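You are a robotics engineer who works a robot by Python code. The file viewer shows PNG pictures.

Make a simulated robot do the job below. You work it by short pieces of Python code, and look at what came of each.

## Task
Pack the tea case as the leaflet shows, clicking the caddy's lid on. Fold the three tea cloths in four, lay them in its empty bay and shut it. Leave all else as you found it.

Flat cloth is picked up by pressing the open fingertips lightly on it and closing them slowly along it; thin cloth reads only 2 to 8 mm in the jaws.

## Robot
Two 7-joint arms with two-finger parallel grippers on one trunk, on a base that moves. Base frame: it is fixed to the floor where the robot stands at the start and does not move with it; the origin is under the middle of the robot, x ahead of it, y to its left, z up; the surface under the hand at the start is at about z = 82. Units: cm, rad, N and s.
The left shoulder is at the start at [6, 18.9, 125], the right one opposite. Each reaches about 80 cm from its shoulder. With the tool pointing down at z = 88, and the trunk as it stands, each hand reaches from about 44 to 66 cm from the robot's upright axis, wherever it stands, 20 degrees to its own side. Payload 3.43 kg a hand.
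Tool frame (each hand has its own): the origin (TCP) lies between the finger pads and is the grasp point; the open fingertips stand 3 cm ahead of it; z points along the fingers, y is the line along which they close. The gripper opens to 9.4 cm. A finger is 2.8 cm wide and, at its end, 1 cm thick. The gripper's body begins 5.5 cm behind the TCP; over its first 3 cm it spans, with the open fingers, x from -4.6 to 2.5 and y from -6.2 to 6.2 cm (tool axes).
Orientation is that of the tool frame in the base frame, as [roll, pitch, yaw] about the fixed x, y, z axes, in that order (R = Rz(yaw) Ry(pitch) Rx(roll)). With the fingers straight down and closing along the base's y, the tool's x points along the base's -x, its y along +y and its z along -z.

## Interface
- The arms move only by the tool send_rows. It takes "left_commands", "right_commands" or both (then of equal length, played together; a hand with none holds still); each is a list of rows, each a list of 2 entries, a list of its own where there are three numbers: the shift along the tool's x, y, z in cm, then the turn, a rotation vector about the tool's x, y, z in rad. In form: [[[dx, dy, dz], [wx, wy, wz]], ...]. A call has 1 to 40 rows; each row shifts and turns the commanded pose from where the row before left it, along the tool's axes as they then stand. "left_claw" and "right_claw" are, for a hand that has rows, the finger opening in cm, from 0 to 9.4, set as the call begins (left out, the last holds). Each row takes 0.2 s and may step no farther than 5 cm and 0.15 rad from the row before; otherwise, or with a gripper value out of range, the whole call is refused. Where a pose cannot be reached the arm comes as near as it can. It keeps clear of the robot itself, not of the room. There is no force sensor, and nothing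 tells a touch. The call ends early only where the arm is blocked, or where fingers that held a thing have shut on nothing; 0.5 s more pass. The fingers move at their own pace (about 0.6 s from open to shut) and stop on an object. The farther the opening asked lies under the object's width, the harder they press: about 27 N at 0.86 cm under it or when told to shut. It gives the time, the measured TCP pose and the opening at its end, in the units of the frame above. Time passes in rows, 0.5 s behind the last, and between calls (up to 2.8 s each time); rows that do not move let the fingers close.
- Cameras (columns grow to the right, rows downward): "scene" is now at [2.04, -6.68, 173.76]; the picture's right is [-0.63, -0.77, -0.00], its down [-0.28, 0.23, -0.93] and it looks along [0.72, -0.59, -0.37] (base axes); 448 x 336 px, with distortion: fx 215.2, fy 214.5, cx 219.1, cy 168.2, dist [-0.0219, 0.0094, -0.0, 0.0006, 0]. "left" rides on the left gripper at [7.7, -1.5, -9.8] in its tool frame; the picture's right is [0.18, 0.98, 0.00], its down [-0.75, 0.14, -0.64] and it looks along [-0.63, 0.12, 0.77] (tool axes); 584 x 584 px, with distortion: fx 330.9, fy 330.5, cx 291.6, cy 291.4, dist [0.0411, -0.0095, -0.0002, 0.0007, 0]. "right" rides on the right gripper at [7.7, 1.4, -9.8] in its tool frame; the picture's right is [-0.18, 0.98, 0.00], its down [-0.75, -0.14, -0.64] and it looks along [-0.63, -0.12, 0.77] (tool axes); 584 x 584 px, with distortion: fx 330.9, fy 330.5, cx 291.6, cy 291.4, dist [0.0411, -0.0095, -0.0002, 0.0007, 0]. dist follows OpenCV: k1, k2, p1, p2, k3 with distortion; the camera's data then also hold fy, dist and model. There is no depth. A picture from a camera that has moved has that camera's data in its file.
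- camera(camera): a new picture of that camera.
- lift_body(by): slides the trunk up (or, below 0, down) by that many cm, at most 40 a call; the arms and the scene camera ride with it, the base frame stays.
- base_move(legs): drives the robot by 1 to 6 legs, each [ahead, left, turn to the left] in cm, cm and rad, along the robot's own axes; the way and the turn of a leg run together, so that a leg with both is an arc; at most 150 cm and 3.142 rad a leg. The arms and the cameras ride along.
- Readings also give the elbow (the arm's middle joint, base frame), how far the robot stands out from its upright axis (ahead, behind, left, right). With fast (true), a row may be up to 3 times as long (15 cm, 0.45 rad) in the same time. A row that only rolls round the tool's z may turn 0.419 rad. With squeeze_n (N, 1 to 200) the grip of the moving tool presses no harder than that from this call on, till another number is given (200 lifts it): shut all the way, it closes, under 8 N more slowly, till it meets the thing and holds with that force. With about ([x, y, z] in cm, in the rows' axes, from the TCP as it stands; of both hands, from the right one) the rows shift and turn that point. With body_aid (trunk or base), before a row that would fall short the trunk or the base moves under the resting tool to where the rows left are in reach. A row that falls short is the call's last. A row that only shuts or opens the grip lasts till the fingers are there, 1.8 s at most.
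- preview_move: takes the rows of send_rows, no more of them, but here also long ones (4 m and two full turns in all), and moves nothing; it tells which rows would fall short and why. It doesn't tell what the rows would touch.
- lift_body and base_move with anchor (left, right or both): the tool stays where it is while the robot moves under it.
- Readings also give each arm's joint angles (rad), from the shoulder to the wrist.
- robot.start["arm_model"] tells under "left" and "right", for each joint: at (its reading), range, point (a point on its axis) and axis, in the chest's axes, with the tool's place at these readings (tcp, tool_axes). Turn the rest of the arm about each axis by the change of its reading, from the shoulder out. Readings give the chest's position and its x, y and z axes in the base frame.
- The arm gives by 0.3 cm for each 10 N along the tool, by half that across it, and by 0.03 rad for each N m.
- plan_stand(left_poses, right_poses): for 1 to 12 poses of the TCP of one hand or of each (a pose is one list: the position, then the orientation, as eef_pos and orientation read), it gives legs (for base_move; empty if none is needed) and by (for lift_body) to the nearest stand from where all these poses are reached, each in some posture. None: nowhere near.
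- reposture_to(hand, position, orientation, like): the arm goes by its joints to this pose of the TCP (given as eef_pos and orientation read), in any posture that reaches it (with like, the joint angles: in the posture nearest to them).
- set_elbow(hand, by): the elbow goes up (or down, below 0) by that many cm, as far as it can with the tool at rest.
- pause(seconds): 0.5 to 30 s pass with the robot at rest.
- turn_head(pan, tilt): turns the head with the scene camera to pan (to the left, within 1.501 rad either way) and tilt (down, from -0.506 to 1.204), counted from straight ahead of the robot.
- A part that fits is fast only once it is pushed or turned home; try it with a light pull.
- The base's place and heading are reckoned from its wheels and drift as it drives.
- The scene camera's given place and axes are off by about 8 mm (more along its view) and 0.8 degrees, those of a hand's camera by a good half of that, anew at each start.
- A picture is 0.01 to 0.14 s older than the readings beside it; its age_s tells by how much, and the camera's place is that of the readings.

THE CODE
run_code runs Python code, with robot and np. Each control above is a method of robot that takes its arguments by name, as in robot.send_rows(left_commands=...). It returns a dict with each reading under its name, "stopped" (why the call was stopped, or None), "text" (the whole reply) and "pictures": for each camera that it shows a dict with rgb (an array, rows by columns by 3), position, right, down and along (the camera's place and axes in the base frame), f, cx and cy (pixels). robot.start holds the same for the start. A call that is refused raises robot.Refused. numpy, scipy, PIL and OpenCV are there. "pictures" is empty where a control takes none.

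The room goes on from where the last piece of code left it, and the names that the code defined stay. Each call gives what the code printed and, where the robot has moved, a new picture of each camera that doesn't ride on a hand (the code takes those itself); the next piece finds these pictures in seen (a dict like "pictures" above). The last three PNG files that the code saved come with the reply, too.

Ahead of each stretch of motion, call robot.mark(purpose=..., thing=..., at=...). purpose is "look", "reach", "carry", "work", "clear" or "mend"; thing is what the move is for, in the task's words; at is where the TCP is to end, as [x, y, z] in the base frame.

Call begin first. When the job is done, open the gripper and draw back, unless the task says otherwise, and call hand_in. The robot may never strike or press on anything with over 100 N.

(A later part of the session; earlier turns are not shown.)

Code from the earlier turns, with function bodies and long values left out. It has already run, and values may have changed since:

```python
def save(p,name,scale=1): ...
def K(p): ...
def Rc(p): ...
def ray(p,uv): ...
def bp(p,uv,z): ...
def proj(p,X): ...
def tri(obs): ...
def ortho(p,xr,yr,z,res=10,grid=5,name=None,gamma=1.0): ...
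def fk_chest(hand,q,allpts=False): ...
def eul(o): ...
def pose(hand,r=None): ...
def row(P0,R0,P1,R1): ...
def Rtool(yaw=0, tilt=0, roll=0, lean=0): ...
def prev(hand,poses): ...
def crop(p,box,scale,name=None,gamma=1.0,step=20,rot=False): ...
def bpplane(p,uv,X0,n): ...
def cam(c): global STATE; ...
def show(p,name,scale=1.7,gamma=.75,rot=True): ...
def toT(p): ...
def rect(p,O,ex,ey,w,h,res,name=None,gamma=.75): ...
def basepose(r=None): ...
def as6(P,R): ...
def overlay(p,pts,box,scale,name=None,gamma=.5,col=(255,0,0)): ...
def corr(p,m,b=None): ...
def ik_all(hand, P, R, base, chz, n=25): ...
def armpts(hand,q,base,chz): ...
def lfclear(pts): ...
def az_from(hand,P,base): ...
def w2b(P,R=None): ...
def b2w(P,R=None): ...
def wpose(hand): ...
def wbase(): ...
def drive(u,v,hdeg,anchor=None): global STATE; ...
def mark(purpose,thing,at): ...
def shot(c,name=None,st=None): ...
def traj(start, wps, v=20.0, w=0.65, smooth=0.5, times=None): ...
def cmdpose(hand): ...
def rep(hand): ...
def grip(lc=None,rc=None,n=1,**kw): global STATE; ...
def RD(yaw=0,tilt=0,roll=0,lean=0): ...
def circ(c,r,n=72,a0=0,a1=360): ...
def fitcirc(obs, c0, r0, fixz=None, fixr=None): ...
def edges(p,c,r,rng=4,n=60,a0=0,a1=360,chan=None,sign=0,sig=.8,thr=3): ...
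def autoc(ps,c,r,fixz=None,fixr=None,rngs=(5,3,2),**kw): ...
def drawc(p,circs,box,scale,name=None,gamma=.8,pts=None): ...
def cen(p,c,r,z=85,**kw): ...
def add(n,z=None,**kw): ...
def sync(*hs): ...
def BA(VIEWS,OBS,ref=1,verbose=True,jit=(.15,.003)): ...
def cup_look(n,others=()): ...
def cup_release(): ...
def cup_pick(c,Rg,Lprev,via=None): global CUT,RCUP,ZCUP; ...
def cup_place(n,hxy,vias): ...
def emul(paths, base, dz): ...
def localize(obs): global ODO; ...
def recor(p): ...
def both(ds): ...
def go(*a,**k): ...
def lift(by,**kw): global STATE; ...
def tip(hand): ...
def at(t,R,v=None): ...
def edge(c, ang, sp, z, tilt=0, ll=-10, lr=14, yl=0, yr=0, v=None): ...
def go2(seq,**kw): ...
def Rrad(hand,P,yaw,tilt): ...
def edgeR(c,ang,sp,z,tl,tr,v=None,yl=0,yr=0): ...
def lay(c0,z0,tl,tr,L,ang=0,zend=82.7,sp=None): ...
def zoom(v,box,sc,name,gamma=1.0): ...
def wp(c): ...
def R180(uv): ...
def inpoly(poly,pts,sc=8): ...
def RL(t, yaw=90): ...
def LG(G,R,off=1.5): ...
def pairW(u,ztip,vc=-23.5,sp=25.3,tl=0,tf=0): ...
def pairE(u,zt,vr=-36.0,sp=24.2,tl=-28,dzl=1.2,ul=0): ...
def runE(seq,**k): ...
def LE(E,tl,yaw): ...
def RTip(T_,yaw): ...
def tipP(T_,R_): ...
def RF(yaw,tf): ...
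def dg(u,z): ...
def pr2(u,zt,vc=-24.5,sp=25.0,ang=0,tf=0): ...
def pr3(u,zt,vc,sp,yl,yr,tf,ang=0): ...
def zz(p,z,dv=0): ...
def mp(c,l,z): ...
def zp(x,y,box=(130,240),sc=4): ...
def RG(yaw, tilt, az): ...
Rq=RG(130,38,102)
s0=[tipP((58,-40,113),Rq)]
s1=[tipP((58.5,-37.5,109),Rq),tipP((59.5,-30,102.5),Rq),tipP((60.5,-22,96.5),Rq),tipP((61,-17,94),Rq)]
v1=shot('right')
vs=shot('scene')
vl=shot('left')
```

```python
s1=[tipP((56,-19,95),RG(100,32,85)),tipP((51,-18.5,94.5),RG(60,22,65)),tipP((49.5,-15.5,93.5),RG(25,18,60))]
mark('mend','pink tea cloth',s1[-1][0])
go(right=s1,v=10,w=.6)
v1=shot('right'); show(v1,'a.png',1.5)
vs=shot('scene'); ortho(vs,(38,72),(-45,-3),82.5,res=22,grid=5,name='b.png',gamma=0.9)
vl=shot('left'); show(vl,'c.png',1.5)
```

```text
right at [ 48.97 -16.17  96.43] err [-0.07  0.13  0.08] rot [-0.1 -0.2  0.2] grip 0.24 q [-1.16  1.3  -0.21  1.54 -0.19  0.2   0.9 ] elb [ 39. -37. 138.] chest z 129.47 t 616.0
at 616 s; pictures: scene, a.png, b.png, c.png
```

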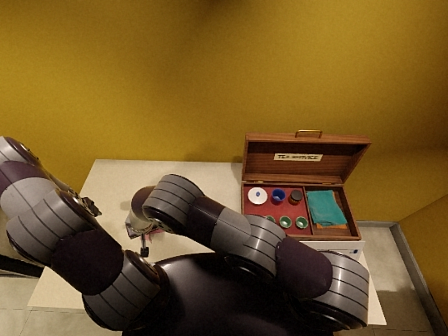

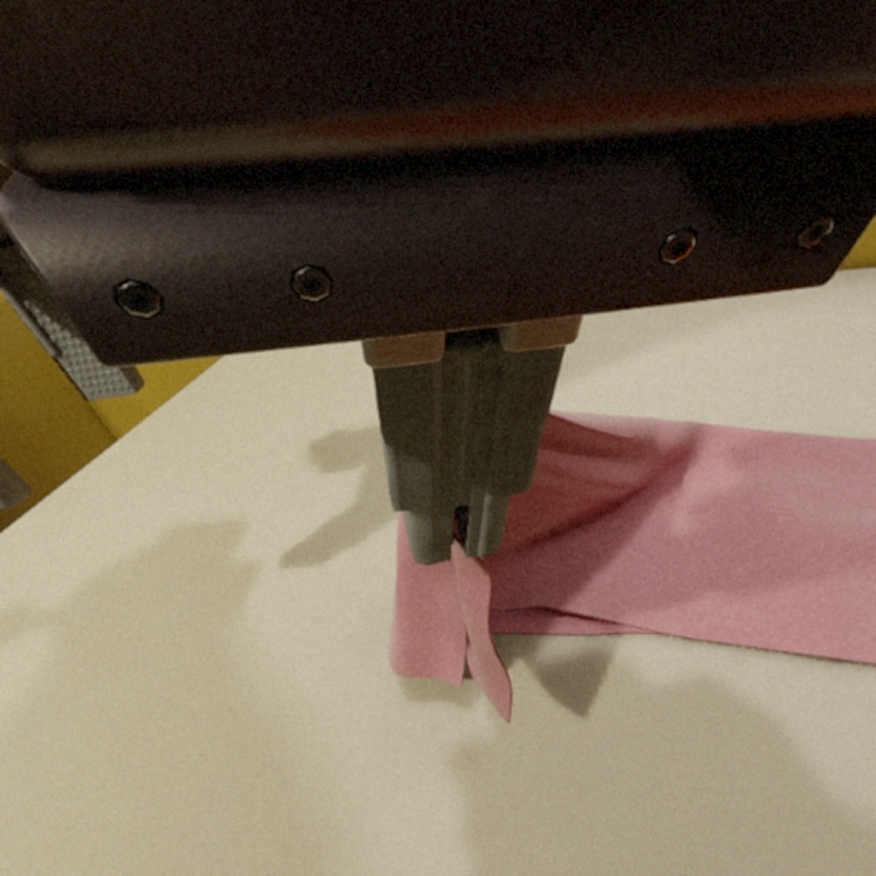

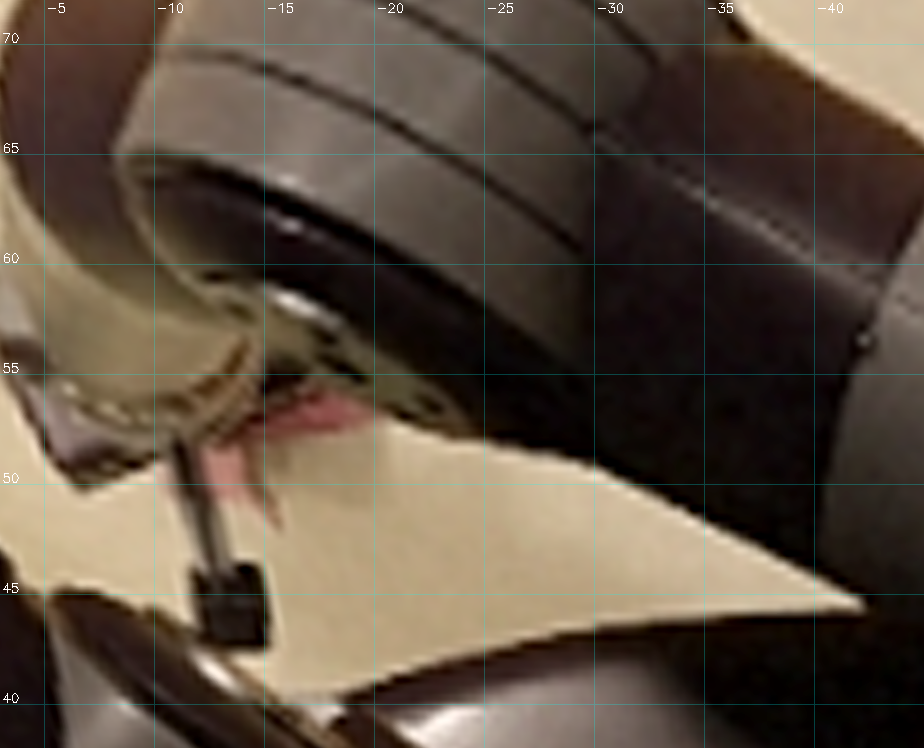

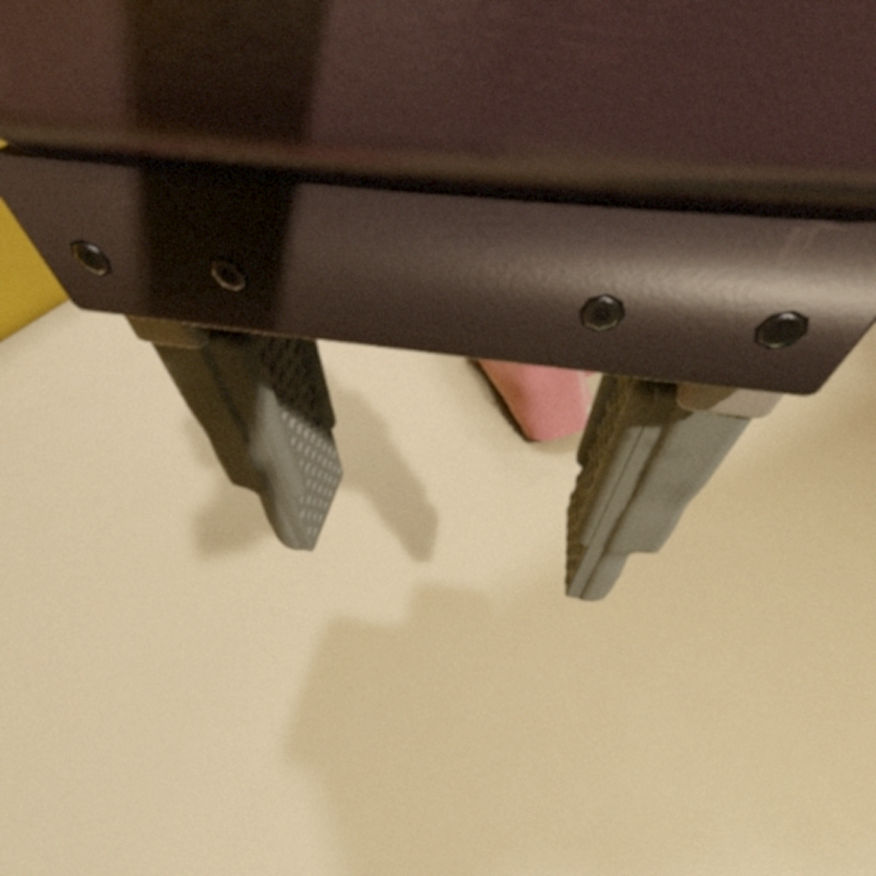

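```python
zoom(v1,(220,250,480,510),4,'a.png',0.8)
for nm,p in dict(C1=(462,684),C1b=(395,672),C2=(508,720),edge=(495,633),edge2=(660,635),edge3=(870,662),crease=(870,440),crease2=(690,422)).items():
    print(nm,[np.round(bp(v1,R180((p[0]/1.5,p[1]/1.5)),z),1) for z in (82.3,84,85,86,87)])
print(np.round(v1['position'],1))
for p in [(530,440),(585,428),(478,362)]: print(np.round(bp(vl,R180((p[0]/1.5,p[1]/1.5)),82.5),1))
print(tri([(v1,R180((508/1.5,720/1.5))),(vs,proj(vs,np.array([48,-15.7,82.5]))[0])]))
```

```text
C1 [array([ 49.9, -13.5,  82.3]), array([ 49.1, -14. ,  84. ]), array([ 48.7, -14.3,  85. ]), array([ 48.2, -14.6,  86. ]), array([ 47.8, -14.9,  87. ])]
C1b [array([ 49.8, -10.2,  82.3]), array([ 49.1, -11. ,  84. ]), array([ 48.7, -11.4,  85. ]), array([ 48.2, -11.9,  86. ]), array([ 47.8, -12.4,  87. ])]
C2 [array([ 48.8, -15.7,  82.3]), array([ 48.1, -16. ,  84. ]), array([ 47.8, -16.3,  85. ]), array([ 47.4, -16.5,  86. ]), array([ 47. , -16.7,  87. ])]
edge [array([ 52.5, -14.4,  82.3]), array([ 51.5, -14.9,  84. ]), array([ 51. , -15.2,  85. ]), array([ 50.4, -15.4,  86. ]), array([ 49.8, -15.7,  87. ])]
edge2 [array([ 53.5, -21.6,  82.3]), array([ 52.5, -21.5,  84. ]), array([ 51.9, -21.4,  85. ]), array([ 51.3, -21.3,  86. ]), array([ 50.7, -21.3,  87. ])]
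edge3 [array([ 53.7, -28.8,  82.3]), array([ 52.6, -28.1,  84. ]), array([ 52. , -27.7,  85. ]), array([ 51.4, -27.3,  86. ]), array([ 50.8, -26.9,  87. ])]
crease [array([ 67. , -32.5,  82.3]), array([ 64.9, -31.6,  84. ]), array([ 63.7, -31. ,  85. ]), array([ 62.5, -30.4,  86. ]), array([ 61.3, -29.9,  87. ])]
crease2 [array([ 68.8, -24. ,  82.3]), array([ 66.6, -23.7,  84. ]), array([ 65.3, -23.5,  85. ]), array([ 63.9, -23.4,  86. ]), array([ 62.6, -23.2,  87. ])]
[ 40.4 -20.2 104. ]
[ 51.5 -11.1  82.5]
[ 48.4 -13.4  82.5]
[ 56.9 -17.   82.5]
(array([ 47.25191706, -16.58753419,  85.79568492]), [5.422856615681296, 0.5956734081333895])
at 616 s; pictures: a.png
```

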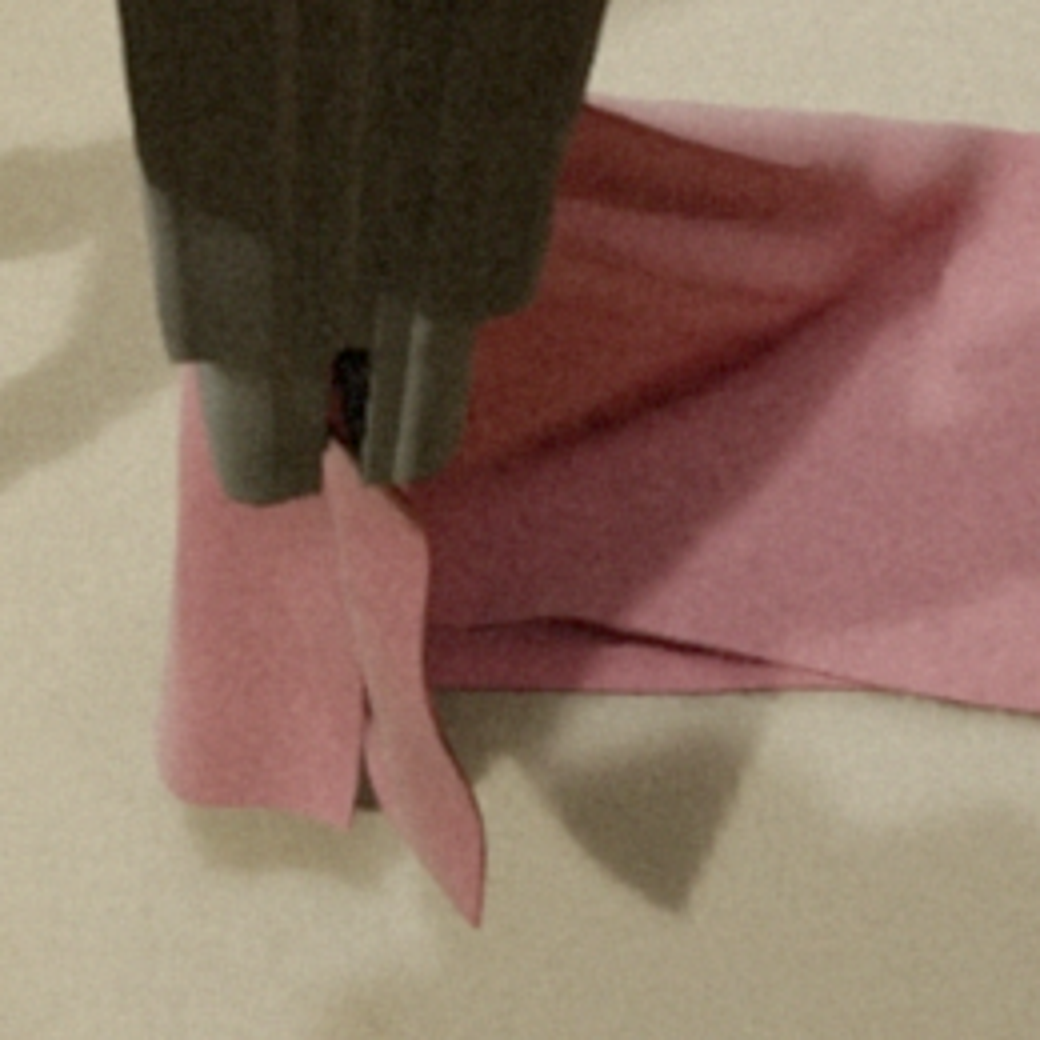

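```python
s1=[tipP((48.3,-19.3,92),RG(-5,14,60)),tipP((48.8,-19,89.6),RG(-12,14,55)),tipP((51.5,-16.5,87),RG(-15,16,55)),tipP((53.7,-14.5,84.8),RG(-15,18,55))]
mark('mend','pink tea cloth',s1[-1][0])
go(right=s1,v=8,w=.6)
v1=shot('right'); show(v1,'a.png',1.5); ortho(v1,(42,66),(-32,-4),82.4,res=30,grid=2,name='b.png',gamma=0.8)
vl=shot('left'); show(vl,'c.png',1.5)
```

```text
right at [ 53.03 -15.17  87.72] err [-0.14  0.09  0.07] rot [-0.1  0.2  0.2] grip 0.24 q [-1.1   1.61 -0.2   1.14 -0.14  0.28  1.49] elb [ 41. -37. 128.] chest z 129.47 t 619.6
at 620 s; pictures: scene, a.png, b.png, c.png
```

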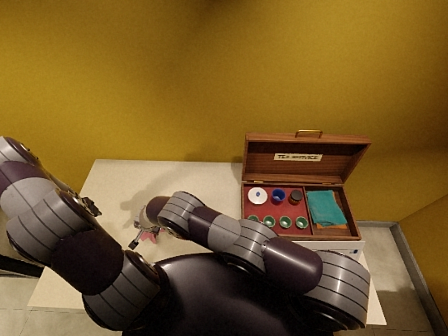

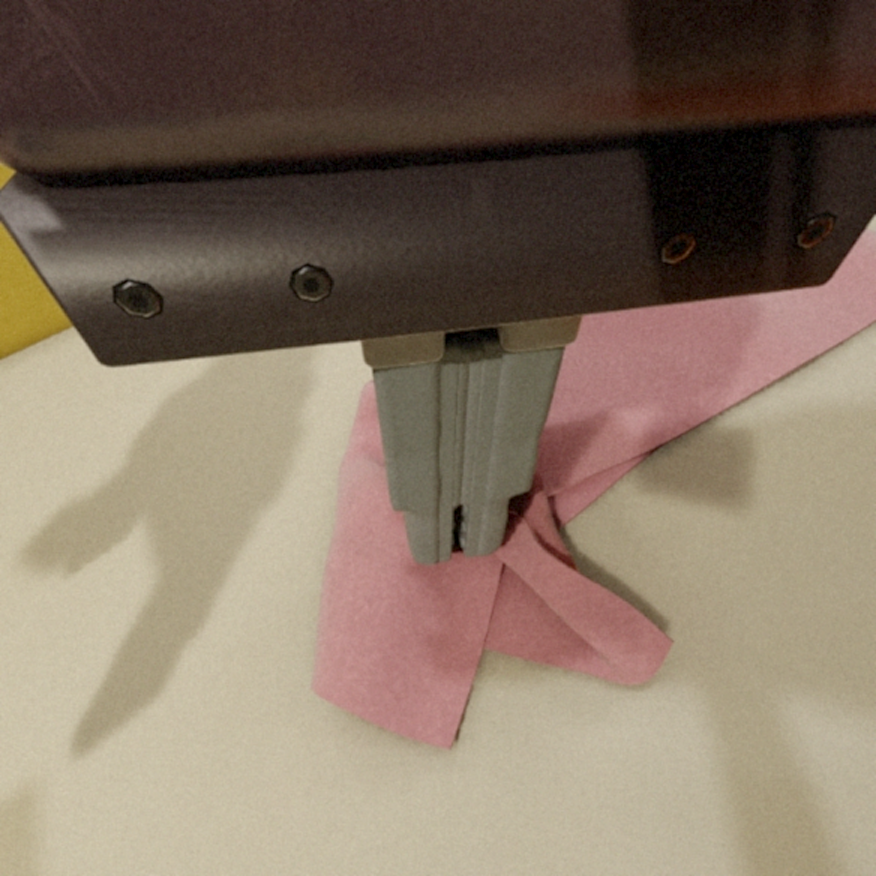

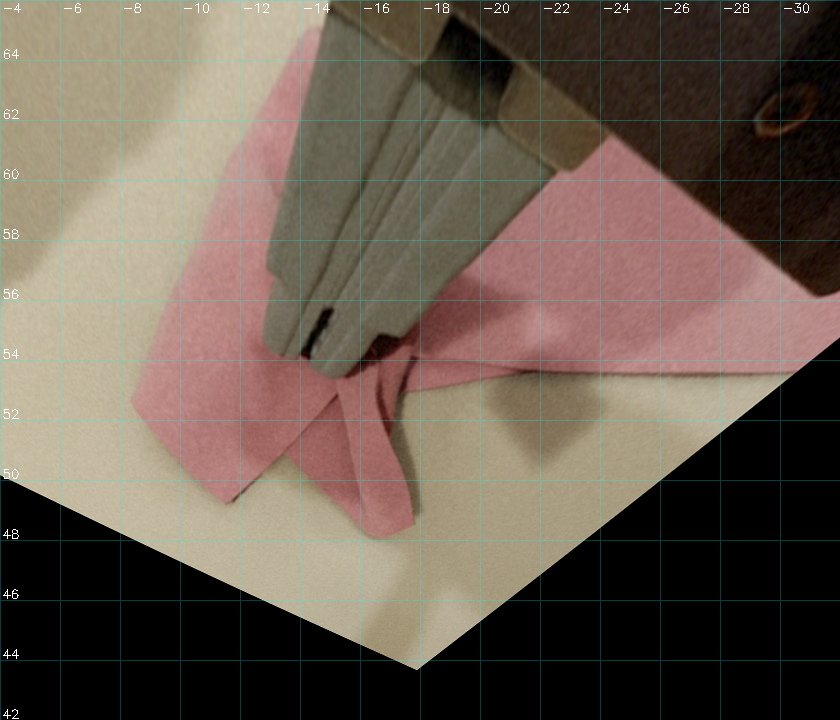

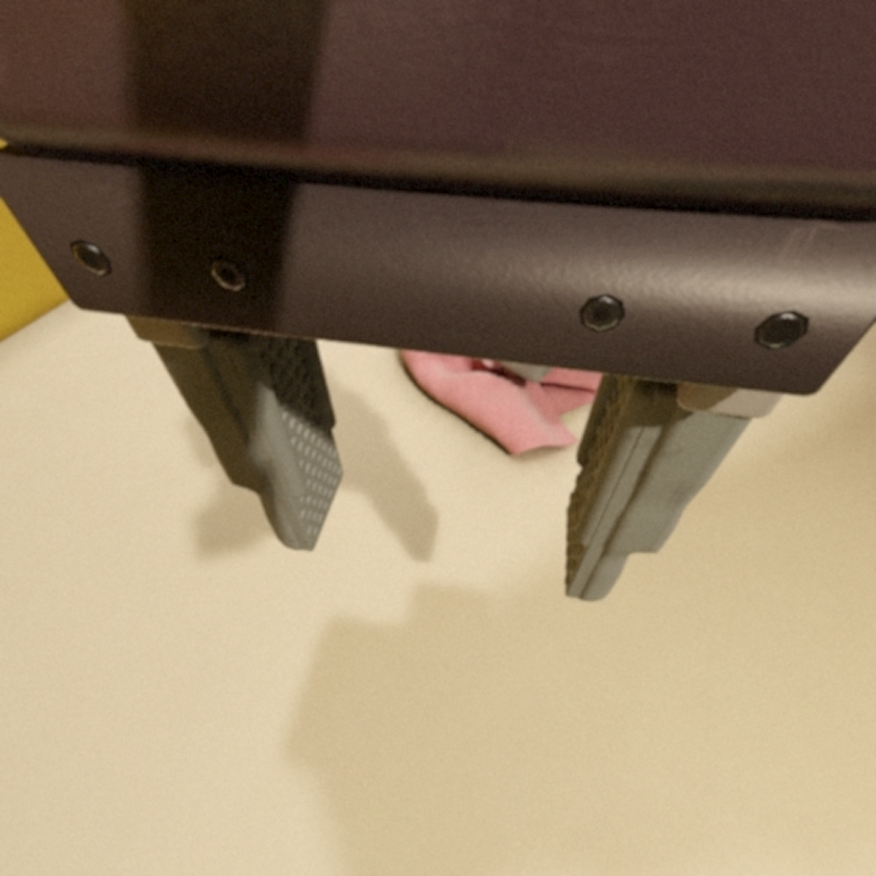

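```python
mark('clear','pink tea cloth',(52,-23,99))
go(right=[tipP((53,-15.2,89),RG(-15,18,55)),((52,-23,99),RG(5,6,55))],rc=3.4,pre=3,v=14)
v1=shot('right'); show(v1,'a.png',1.5); ortho(v1,(42,70),(-38,-4),82.4,res=28,grid=2,name='b.png',gamma=0.8)
vl=shot('left'); vs=shot('scene'); show(vl,'c.png',1.5)
```

```text
right at [ 51.93 -22.91  99.08] err [-0.07  0.09  0.08] rot [ 0.  -0.  -0.1] grip 3.45 q [-1.03  1.17 -0.16  1.59 -0.02  0.43  0.97] elb [ 42. -39. 141.] chest z 129.47 t 622.3
at 622 s; pictures: scene, a.png, b.png, c.png
```

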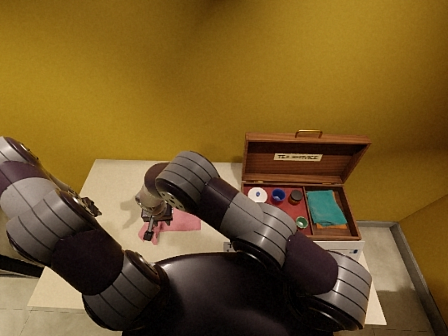

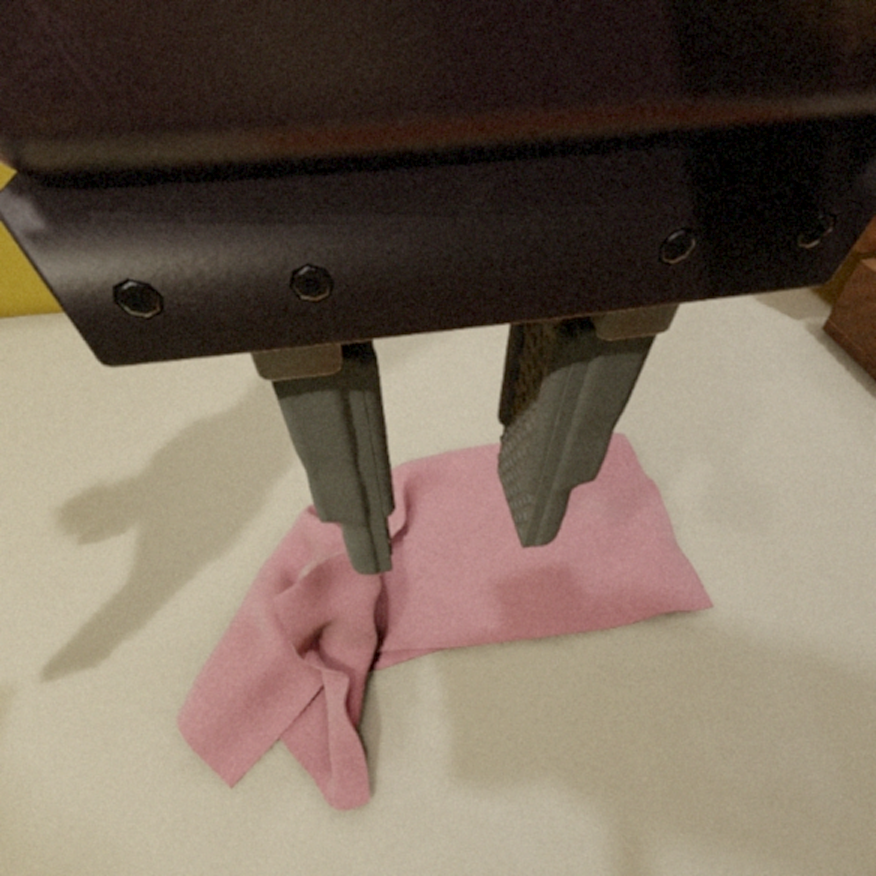

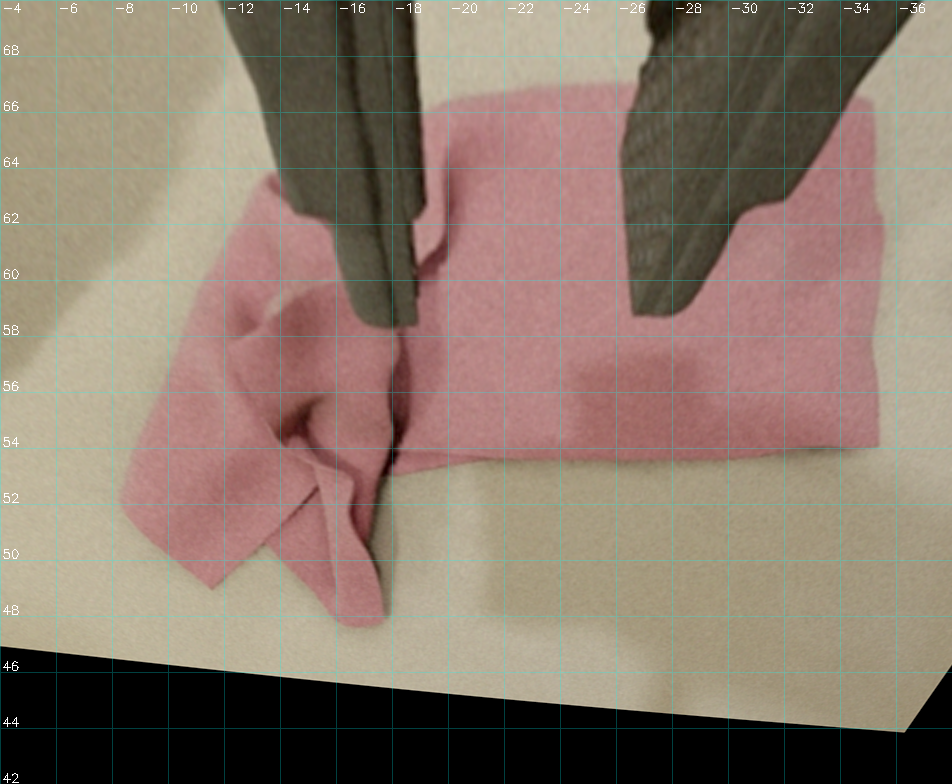

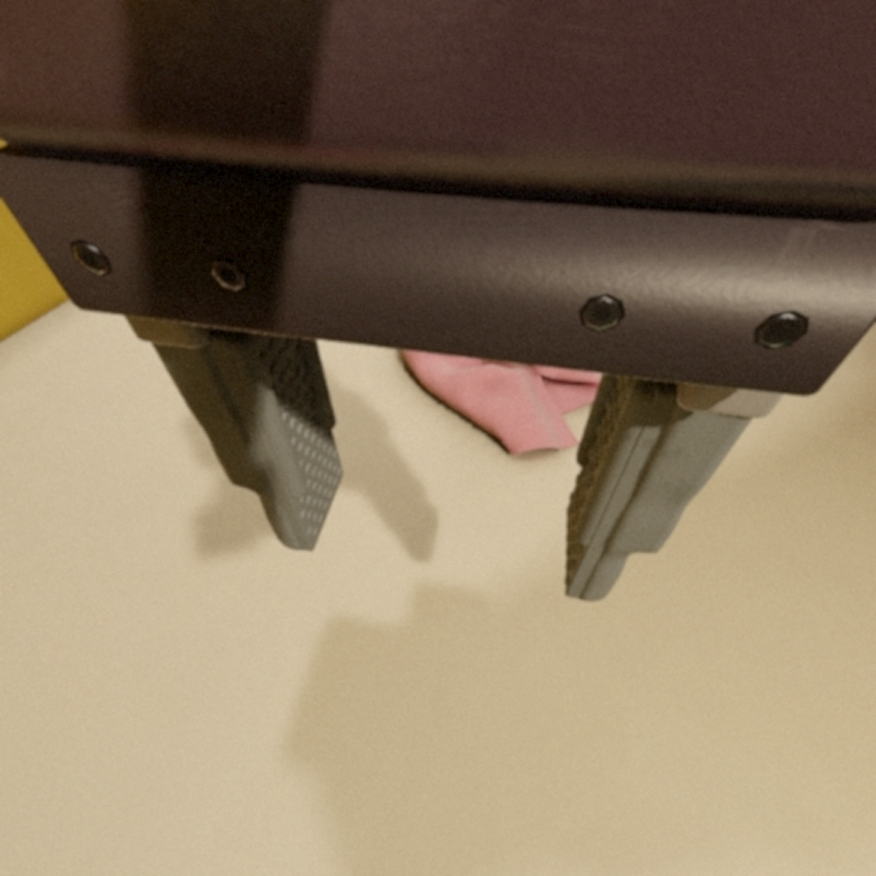

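```python
sync('left')
mark('mend','pink tea cloth',(50.7,-11.6,89.5))
go(left=[((51,-4,96),RD(-45)),((50.7,-11.6,89.5),RD(0))],right=[((52.5,-30,99),RD(25)),((53,-35,99),RD(55))],lc=2.8,v=16,w=.8)
vl=shot('left'); v1=shot('right'); zoom(vl,(140,240,440,540),3,'a.png',0.8); ortho(vl,(44,60),(-22,-4),82.5,res=50,grid=1,name='b.png',gamma=0.8); show(v1,'c.png',1.5)
```

```text
left at [ 50.59 -11.59  89.5 ] err [-0.11  0.01  0.  ] rot [ 0.  -0.  -0.4] grip 2.86 q [ 0.58  0.92  0.54  1.83  0.   -0.14 -0.59] elb [ 51. -12. 137.] chest z 129.36 t 625.4
right at [ 52.91 -34.96  99.05] err [-0.09  0.04  0.05] rot [ 0.2 -0.   0.1] grip 3.45 q [-0.85  0.98 -0.02  1.87  0.01  0.3  -0.12] elb [ 45. -44. 144.] chest z 129.36 t 625.4
at 625 s; pictures: scene, a.png, b.png, c.png
```

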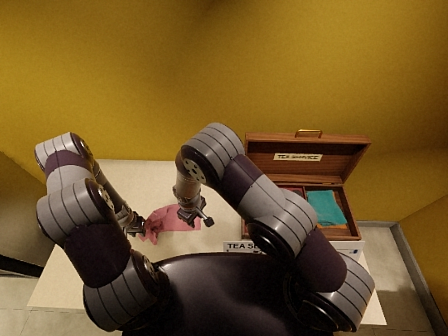

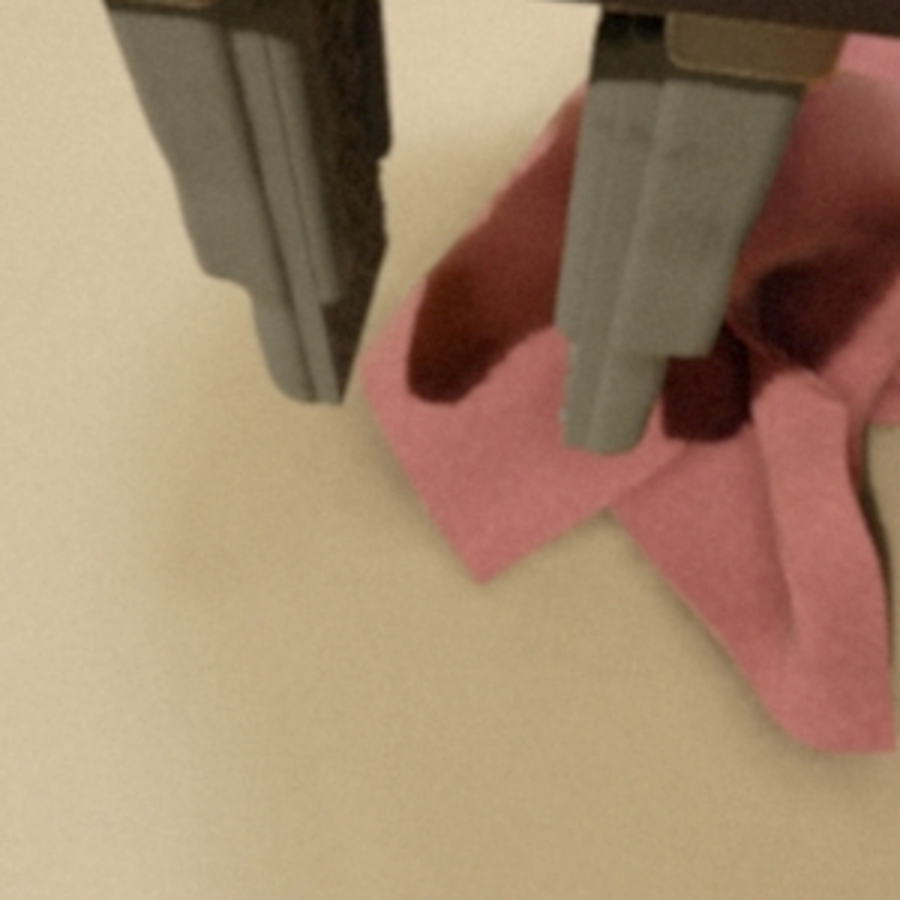

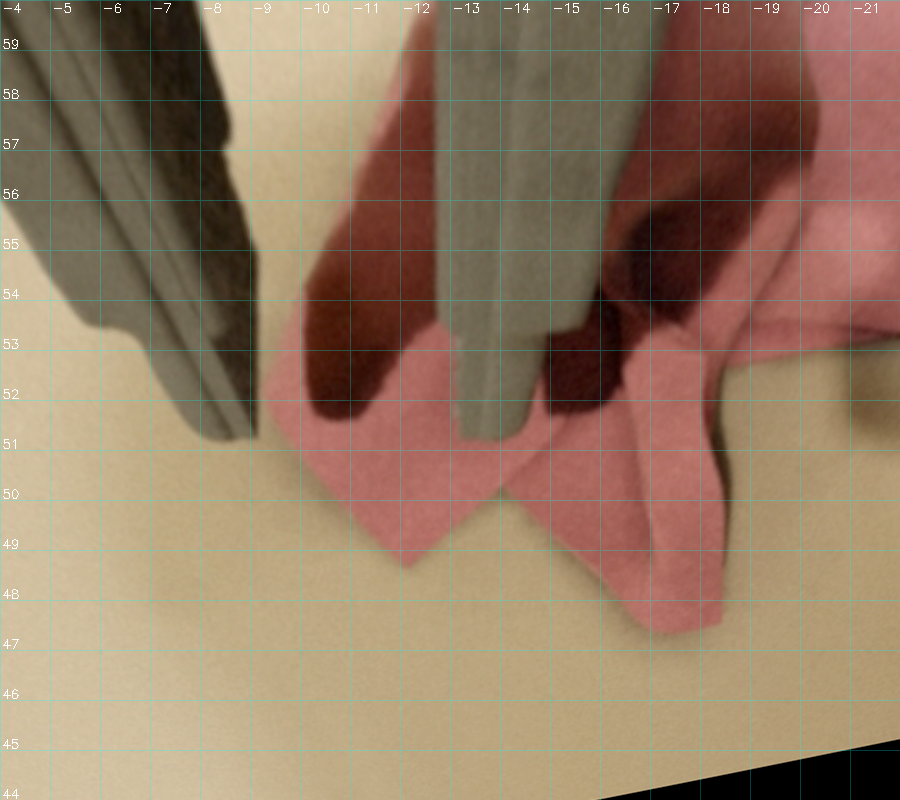

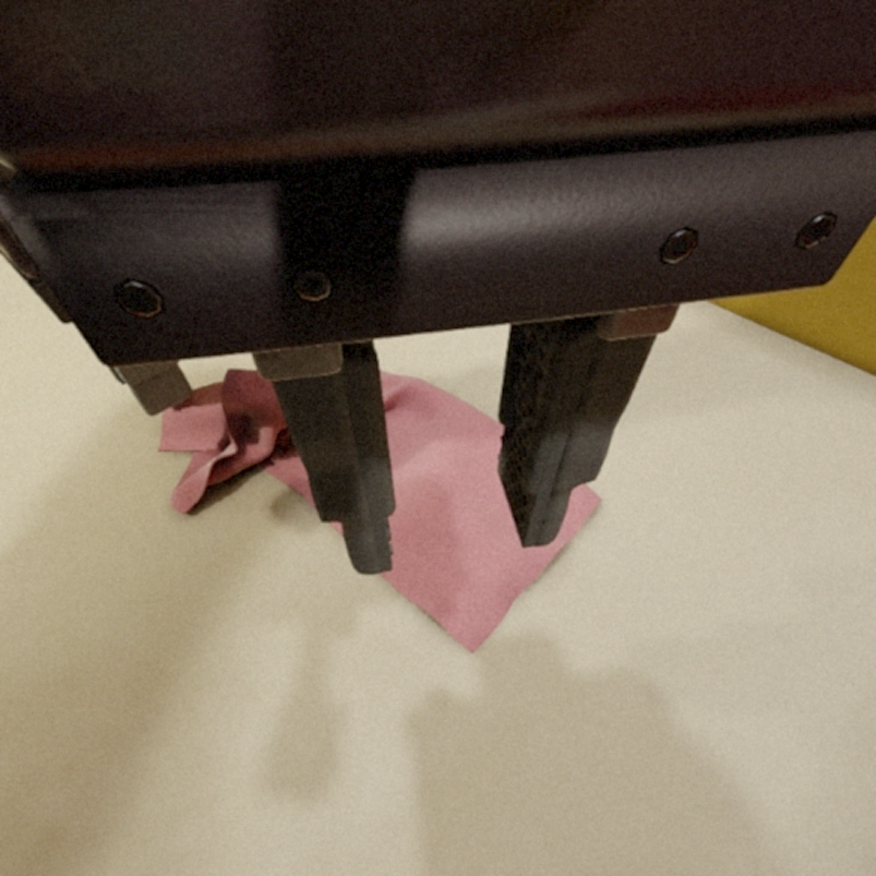

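```python
mark('mend','pink tea cloth',(50.45,-11.95,85.0))
go(left=[((50.45,-11.95,86.6),RD(0),9),((50.45,-11.95,85.0),RD(0),4)])
grip(lc=0,squeeze_n=7.5)
vl=shot('left'); zoom(vl,(140,240,440,540),3,'a.png',0.8)
v1=shot('right'); zoom(v1,(40,200,280,400),4,'c.png',0.8)
```

```text
left at [ 50.41 -11.92  85.41] err [-0.04  0.03  0.41] rot [-0.4 -0.1 -0.4] grip 2.82 q [ 0.58  1.05  0.55  1.71 -0.03 -0.17 -0.56] elb [ 51. -11. 133.] chest z 129.4 t 627.4
left at [ 50.4  -11.98  85.43] err [-0.05 -0.03  0.43] rot [-0.3  0.1 -0.4] grip 0.0 q [ 0.57  1.05  0.56  1.71 -0.02 -0.17 -0.57] elb [ 51. -11. 133.] chest z 129.38 t 629.3
at 630 s; pictures: scene, a.png, c.png
```

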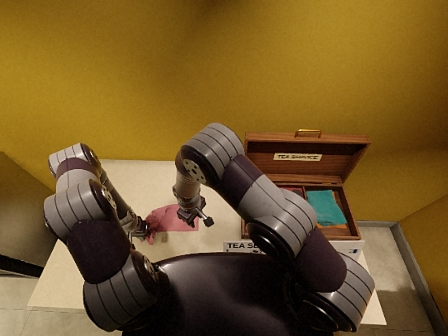

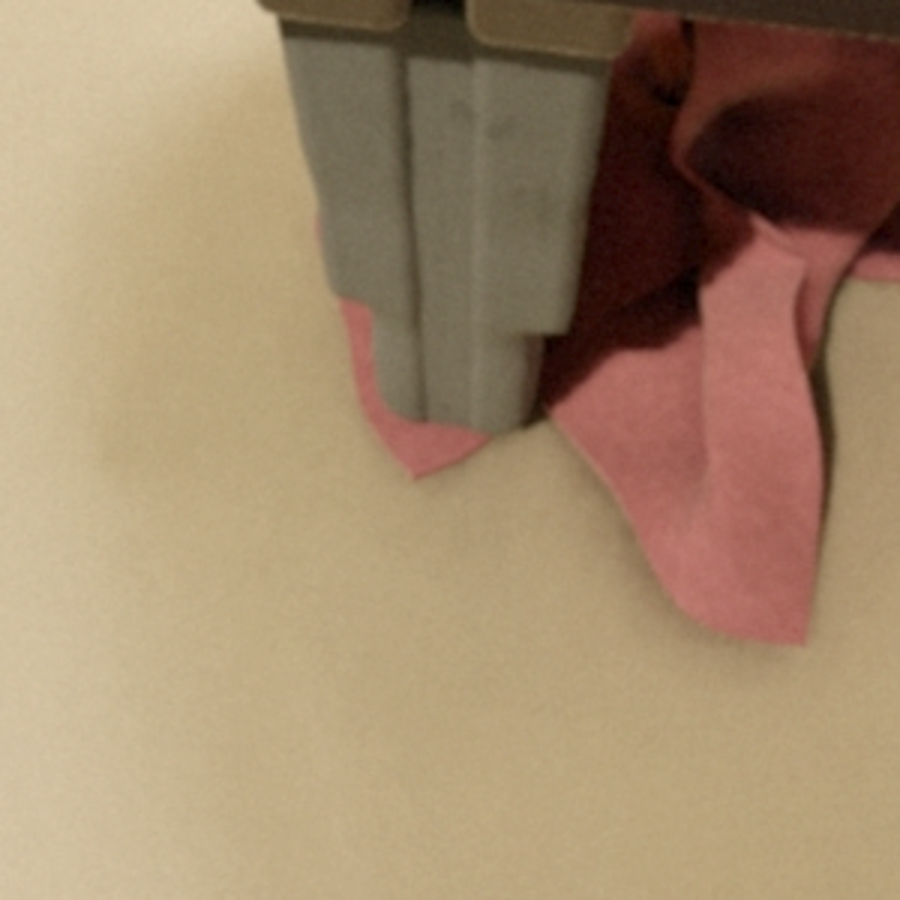

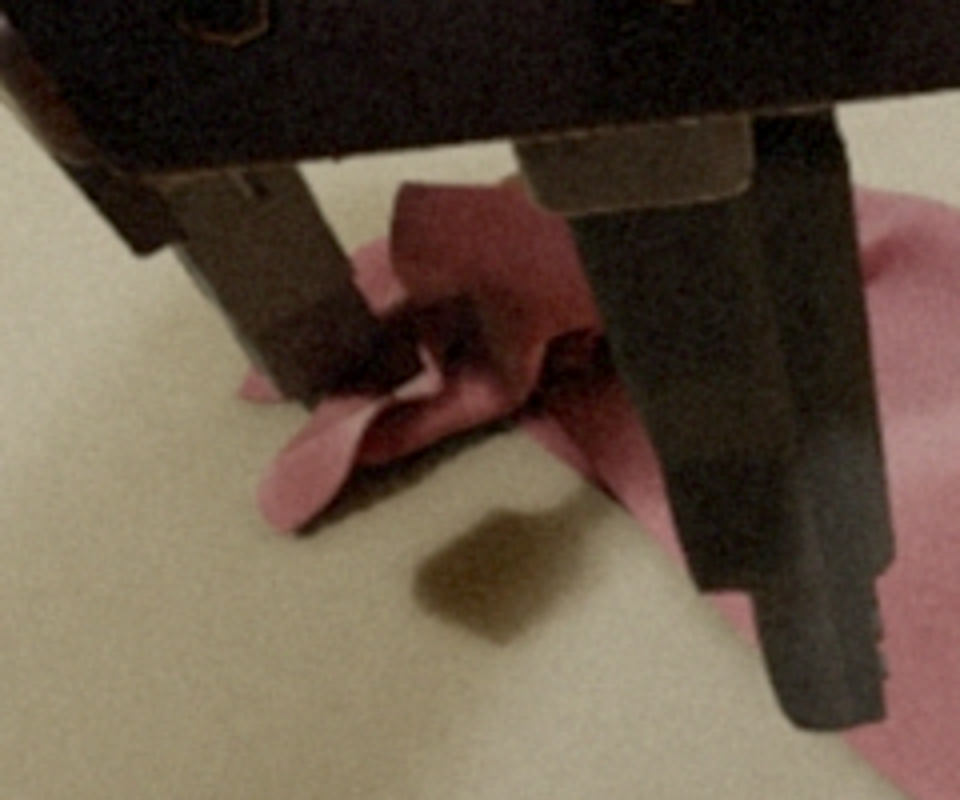

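```python
mark('mend','pink tea cloth',(49.6,-17.2,88.8))
go(left=[((50.4,-12.1,88.6),RD(0),8),((49.7,-17.2,89.2),RD(8))],right=[((54.5,-34,94),RD(25)),((55.7,-33.2,89.2),RD(0))],lc=3.8,v=14,w=.8)
vl=shot('left'); v1=shot('right'); zoom(vl,(140,240,440,540),3,'a.png',0.8); ortho(vl,(44,60),(-24,-6),82.5,res=50,grid=1,name='b.png',gamma=0.8); ortho(v1,(48,64),(-42,-24),82.5,res=50,grid=1,name='c.png',gamma=0.8)
```

```text
left at [ 49.61 -17.19  89.2 ] err [-0.09  0.01  0.  ] rot [-0.1  0.2 -0.4] grip 3.81 q [ 0.41  0.89  0.62  1.88  0.   -0.25 -0.29] elb [ 53. -16. 137.] chest z 129.39 t 631.6
right at [ 55.64 -33.1   89.24] err [-0.06  0.1   0.04] rot [-0.1  0.1  0.3] grip 3.45 q [-0.83  1.3  -0.    1.54  0.    0.3   0.83] elb [ 48. -42. 135.] chest z 129.39 t 631.6
at 632 s; pictures: scene, a.png, b.png, c.png
```

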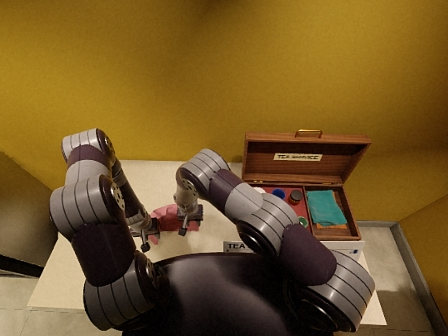

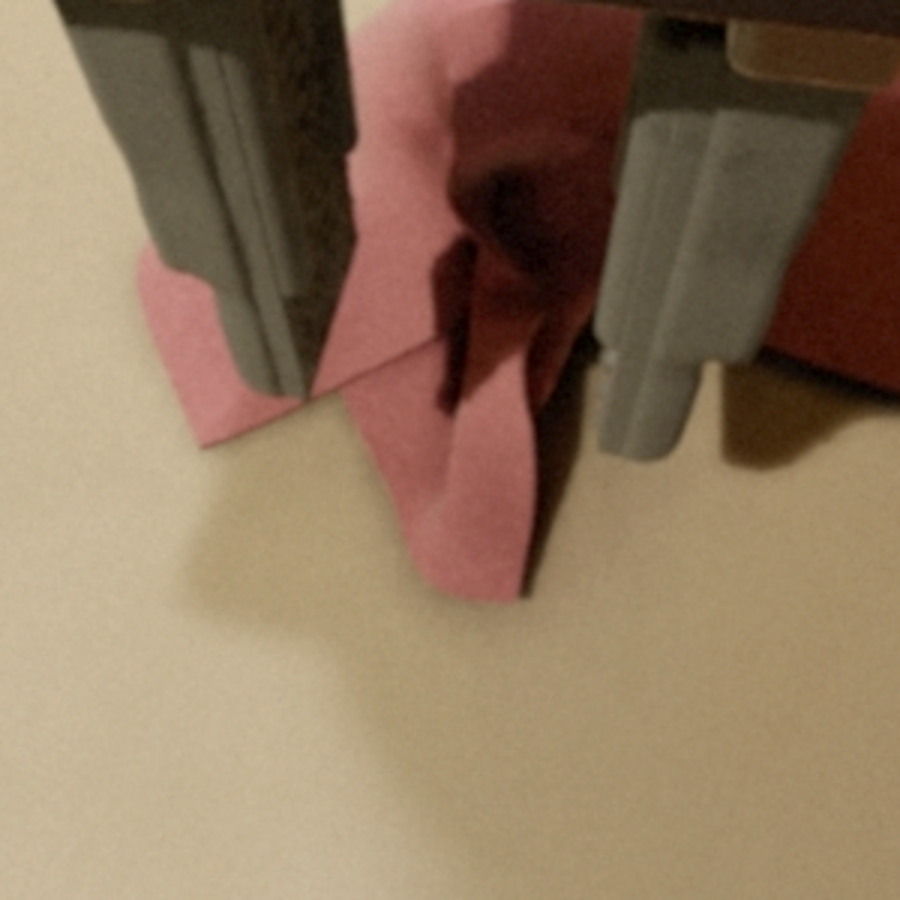

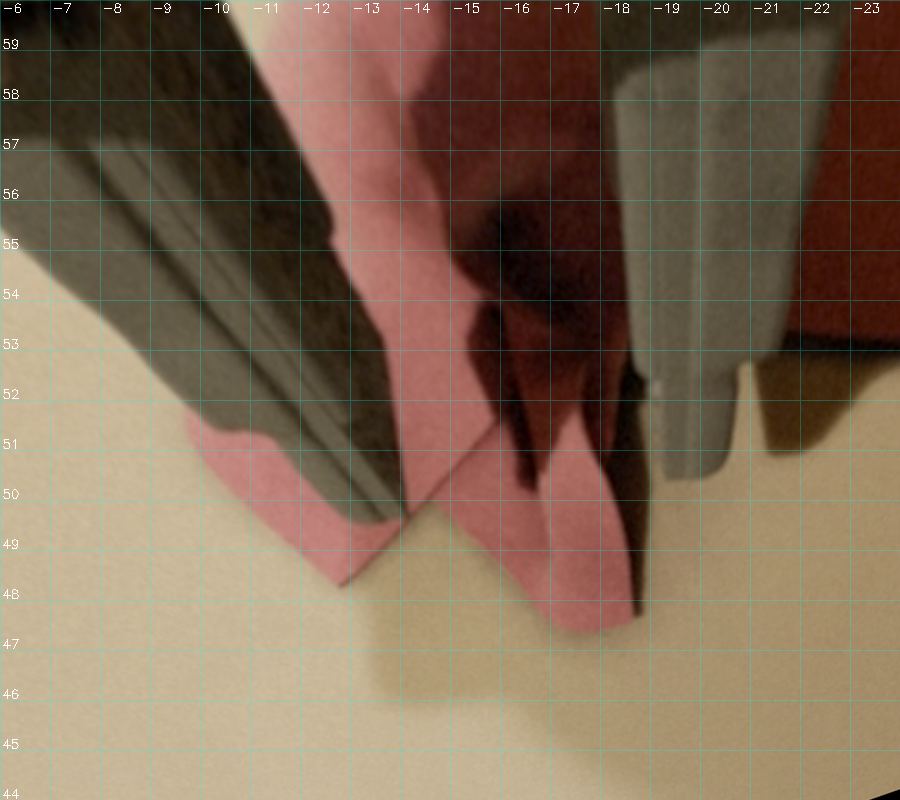

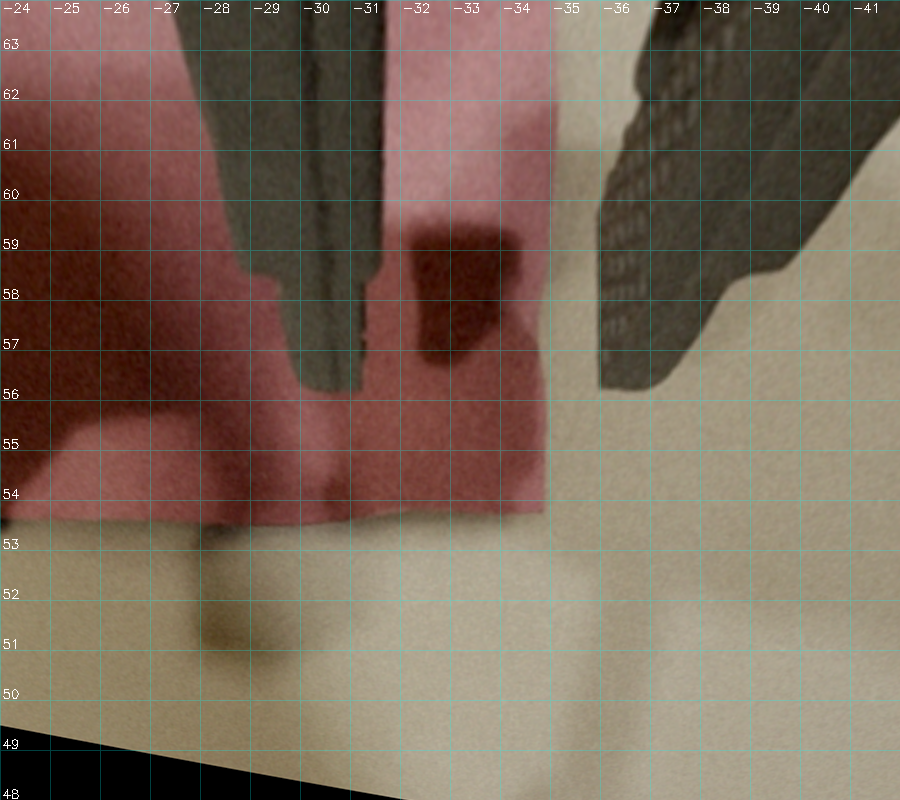

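```python
mark('mend','pink tea cloth',(48.95,-17.45,85.25))
go(left=[((48.95,-17.45,87),RD(8),8),((48.95,-17.45,85.25),RD(8),4)],right=[((55.3,-32.4,87),RD(0),8),((55.3,-32.4,85.05),RD(0),4)])
grip(lc=0,rc=0,squeeze_n=7.5)
vl=shot('left'); zoom(vl,(140,240,440,540),3,'a.png',0.8)
v1=shot('right'); zoom(v1,(140,240,440,540),3,'c.png',0.8)
```

```text
left at [ 48.82 -17.5   85.35] err [-0.13 -0.05  0.1 ] rot [-0.1  0.2 -0.5] grip 3.81 q [ 0.42  1.02  0.65  1.78  0.   -0.3  -0.29] elb [ 53. -16. 133.] chest z 129.38 t 633.4
right at [ 55.18 -32.27  85.31] err [-0.12  0.13  0.26] rot [ 0.2  0.1 -0.2] grip 3.43 q [-0.85  1.42  0.    1.41  0.01  0.3   0.85] elb [ 48. -41. 131.] chest z 129.38 t 633.4
left at [ 48.85 -17.46  85.34] err [-0.1  -0.01  0.09] rot [ 0.3  0.  -0.2] grip 1.12 q [ 0.41  1.02  0.65  1.78  0.02 -0.31 -0.3 ] elb [ 53. -16. 133.] chest z 129.37 t 636.0
right at [ 55.28 -32.16  85.35] err [-0.02  0.24  0.3 ] rot [ 0.  -0.1 -0.2] grip 0.29 q [-0.86  1.42  0.    1.41 -0.    0.3   0.87] elb [ 48. -41. 131.] chest z 129.37 t 636.0
at 636 s; pictures: scene, a.png, c.png
```

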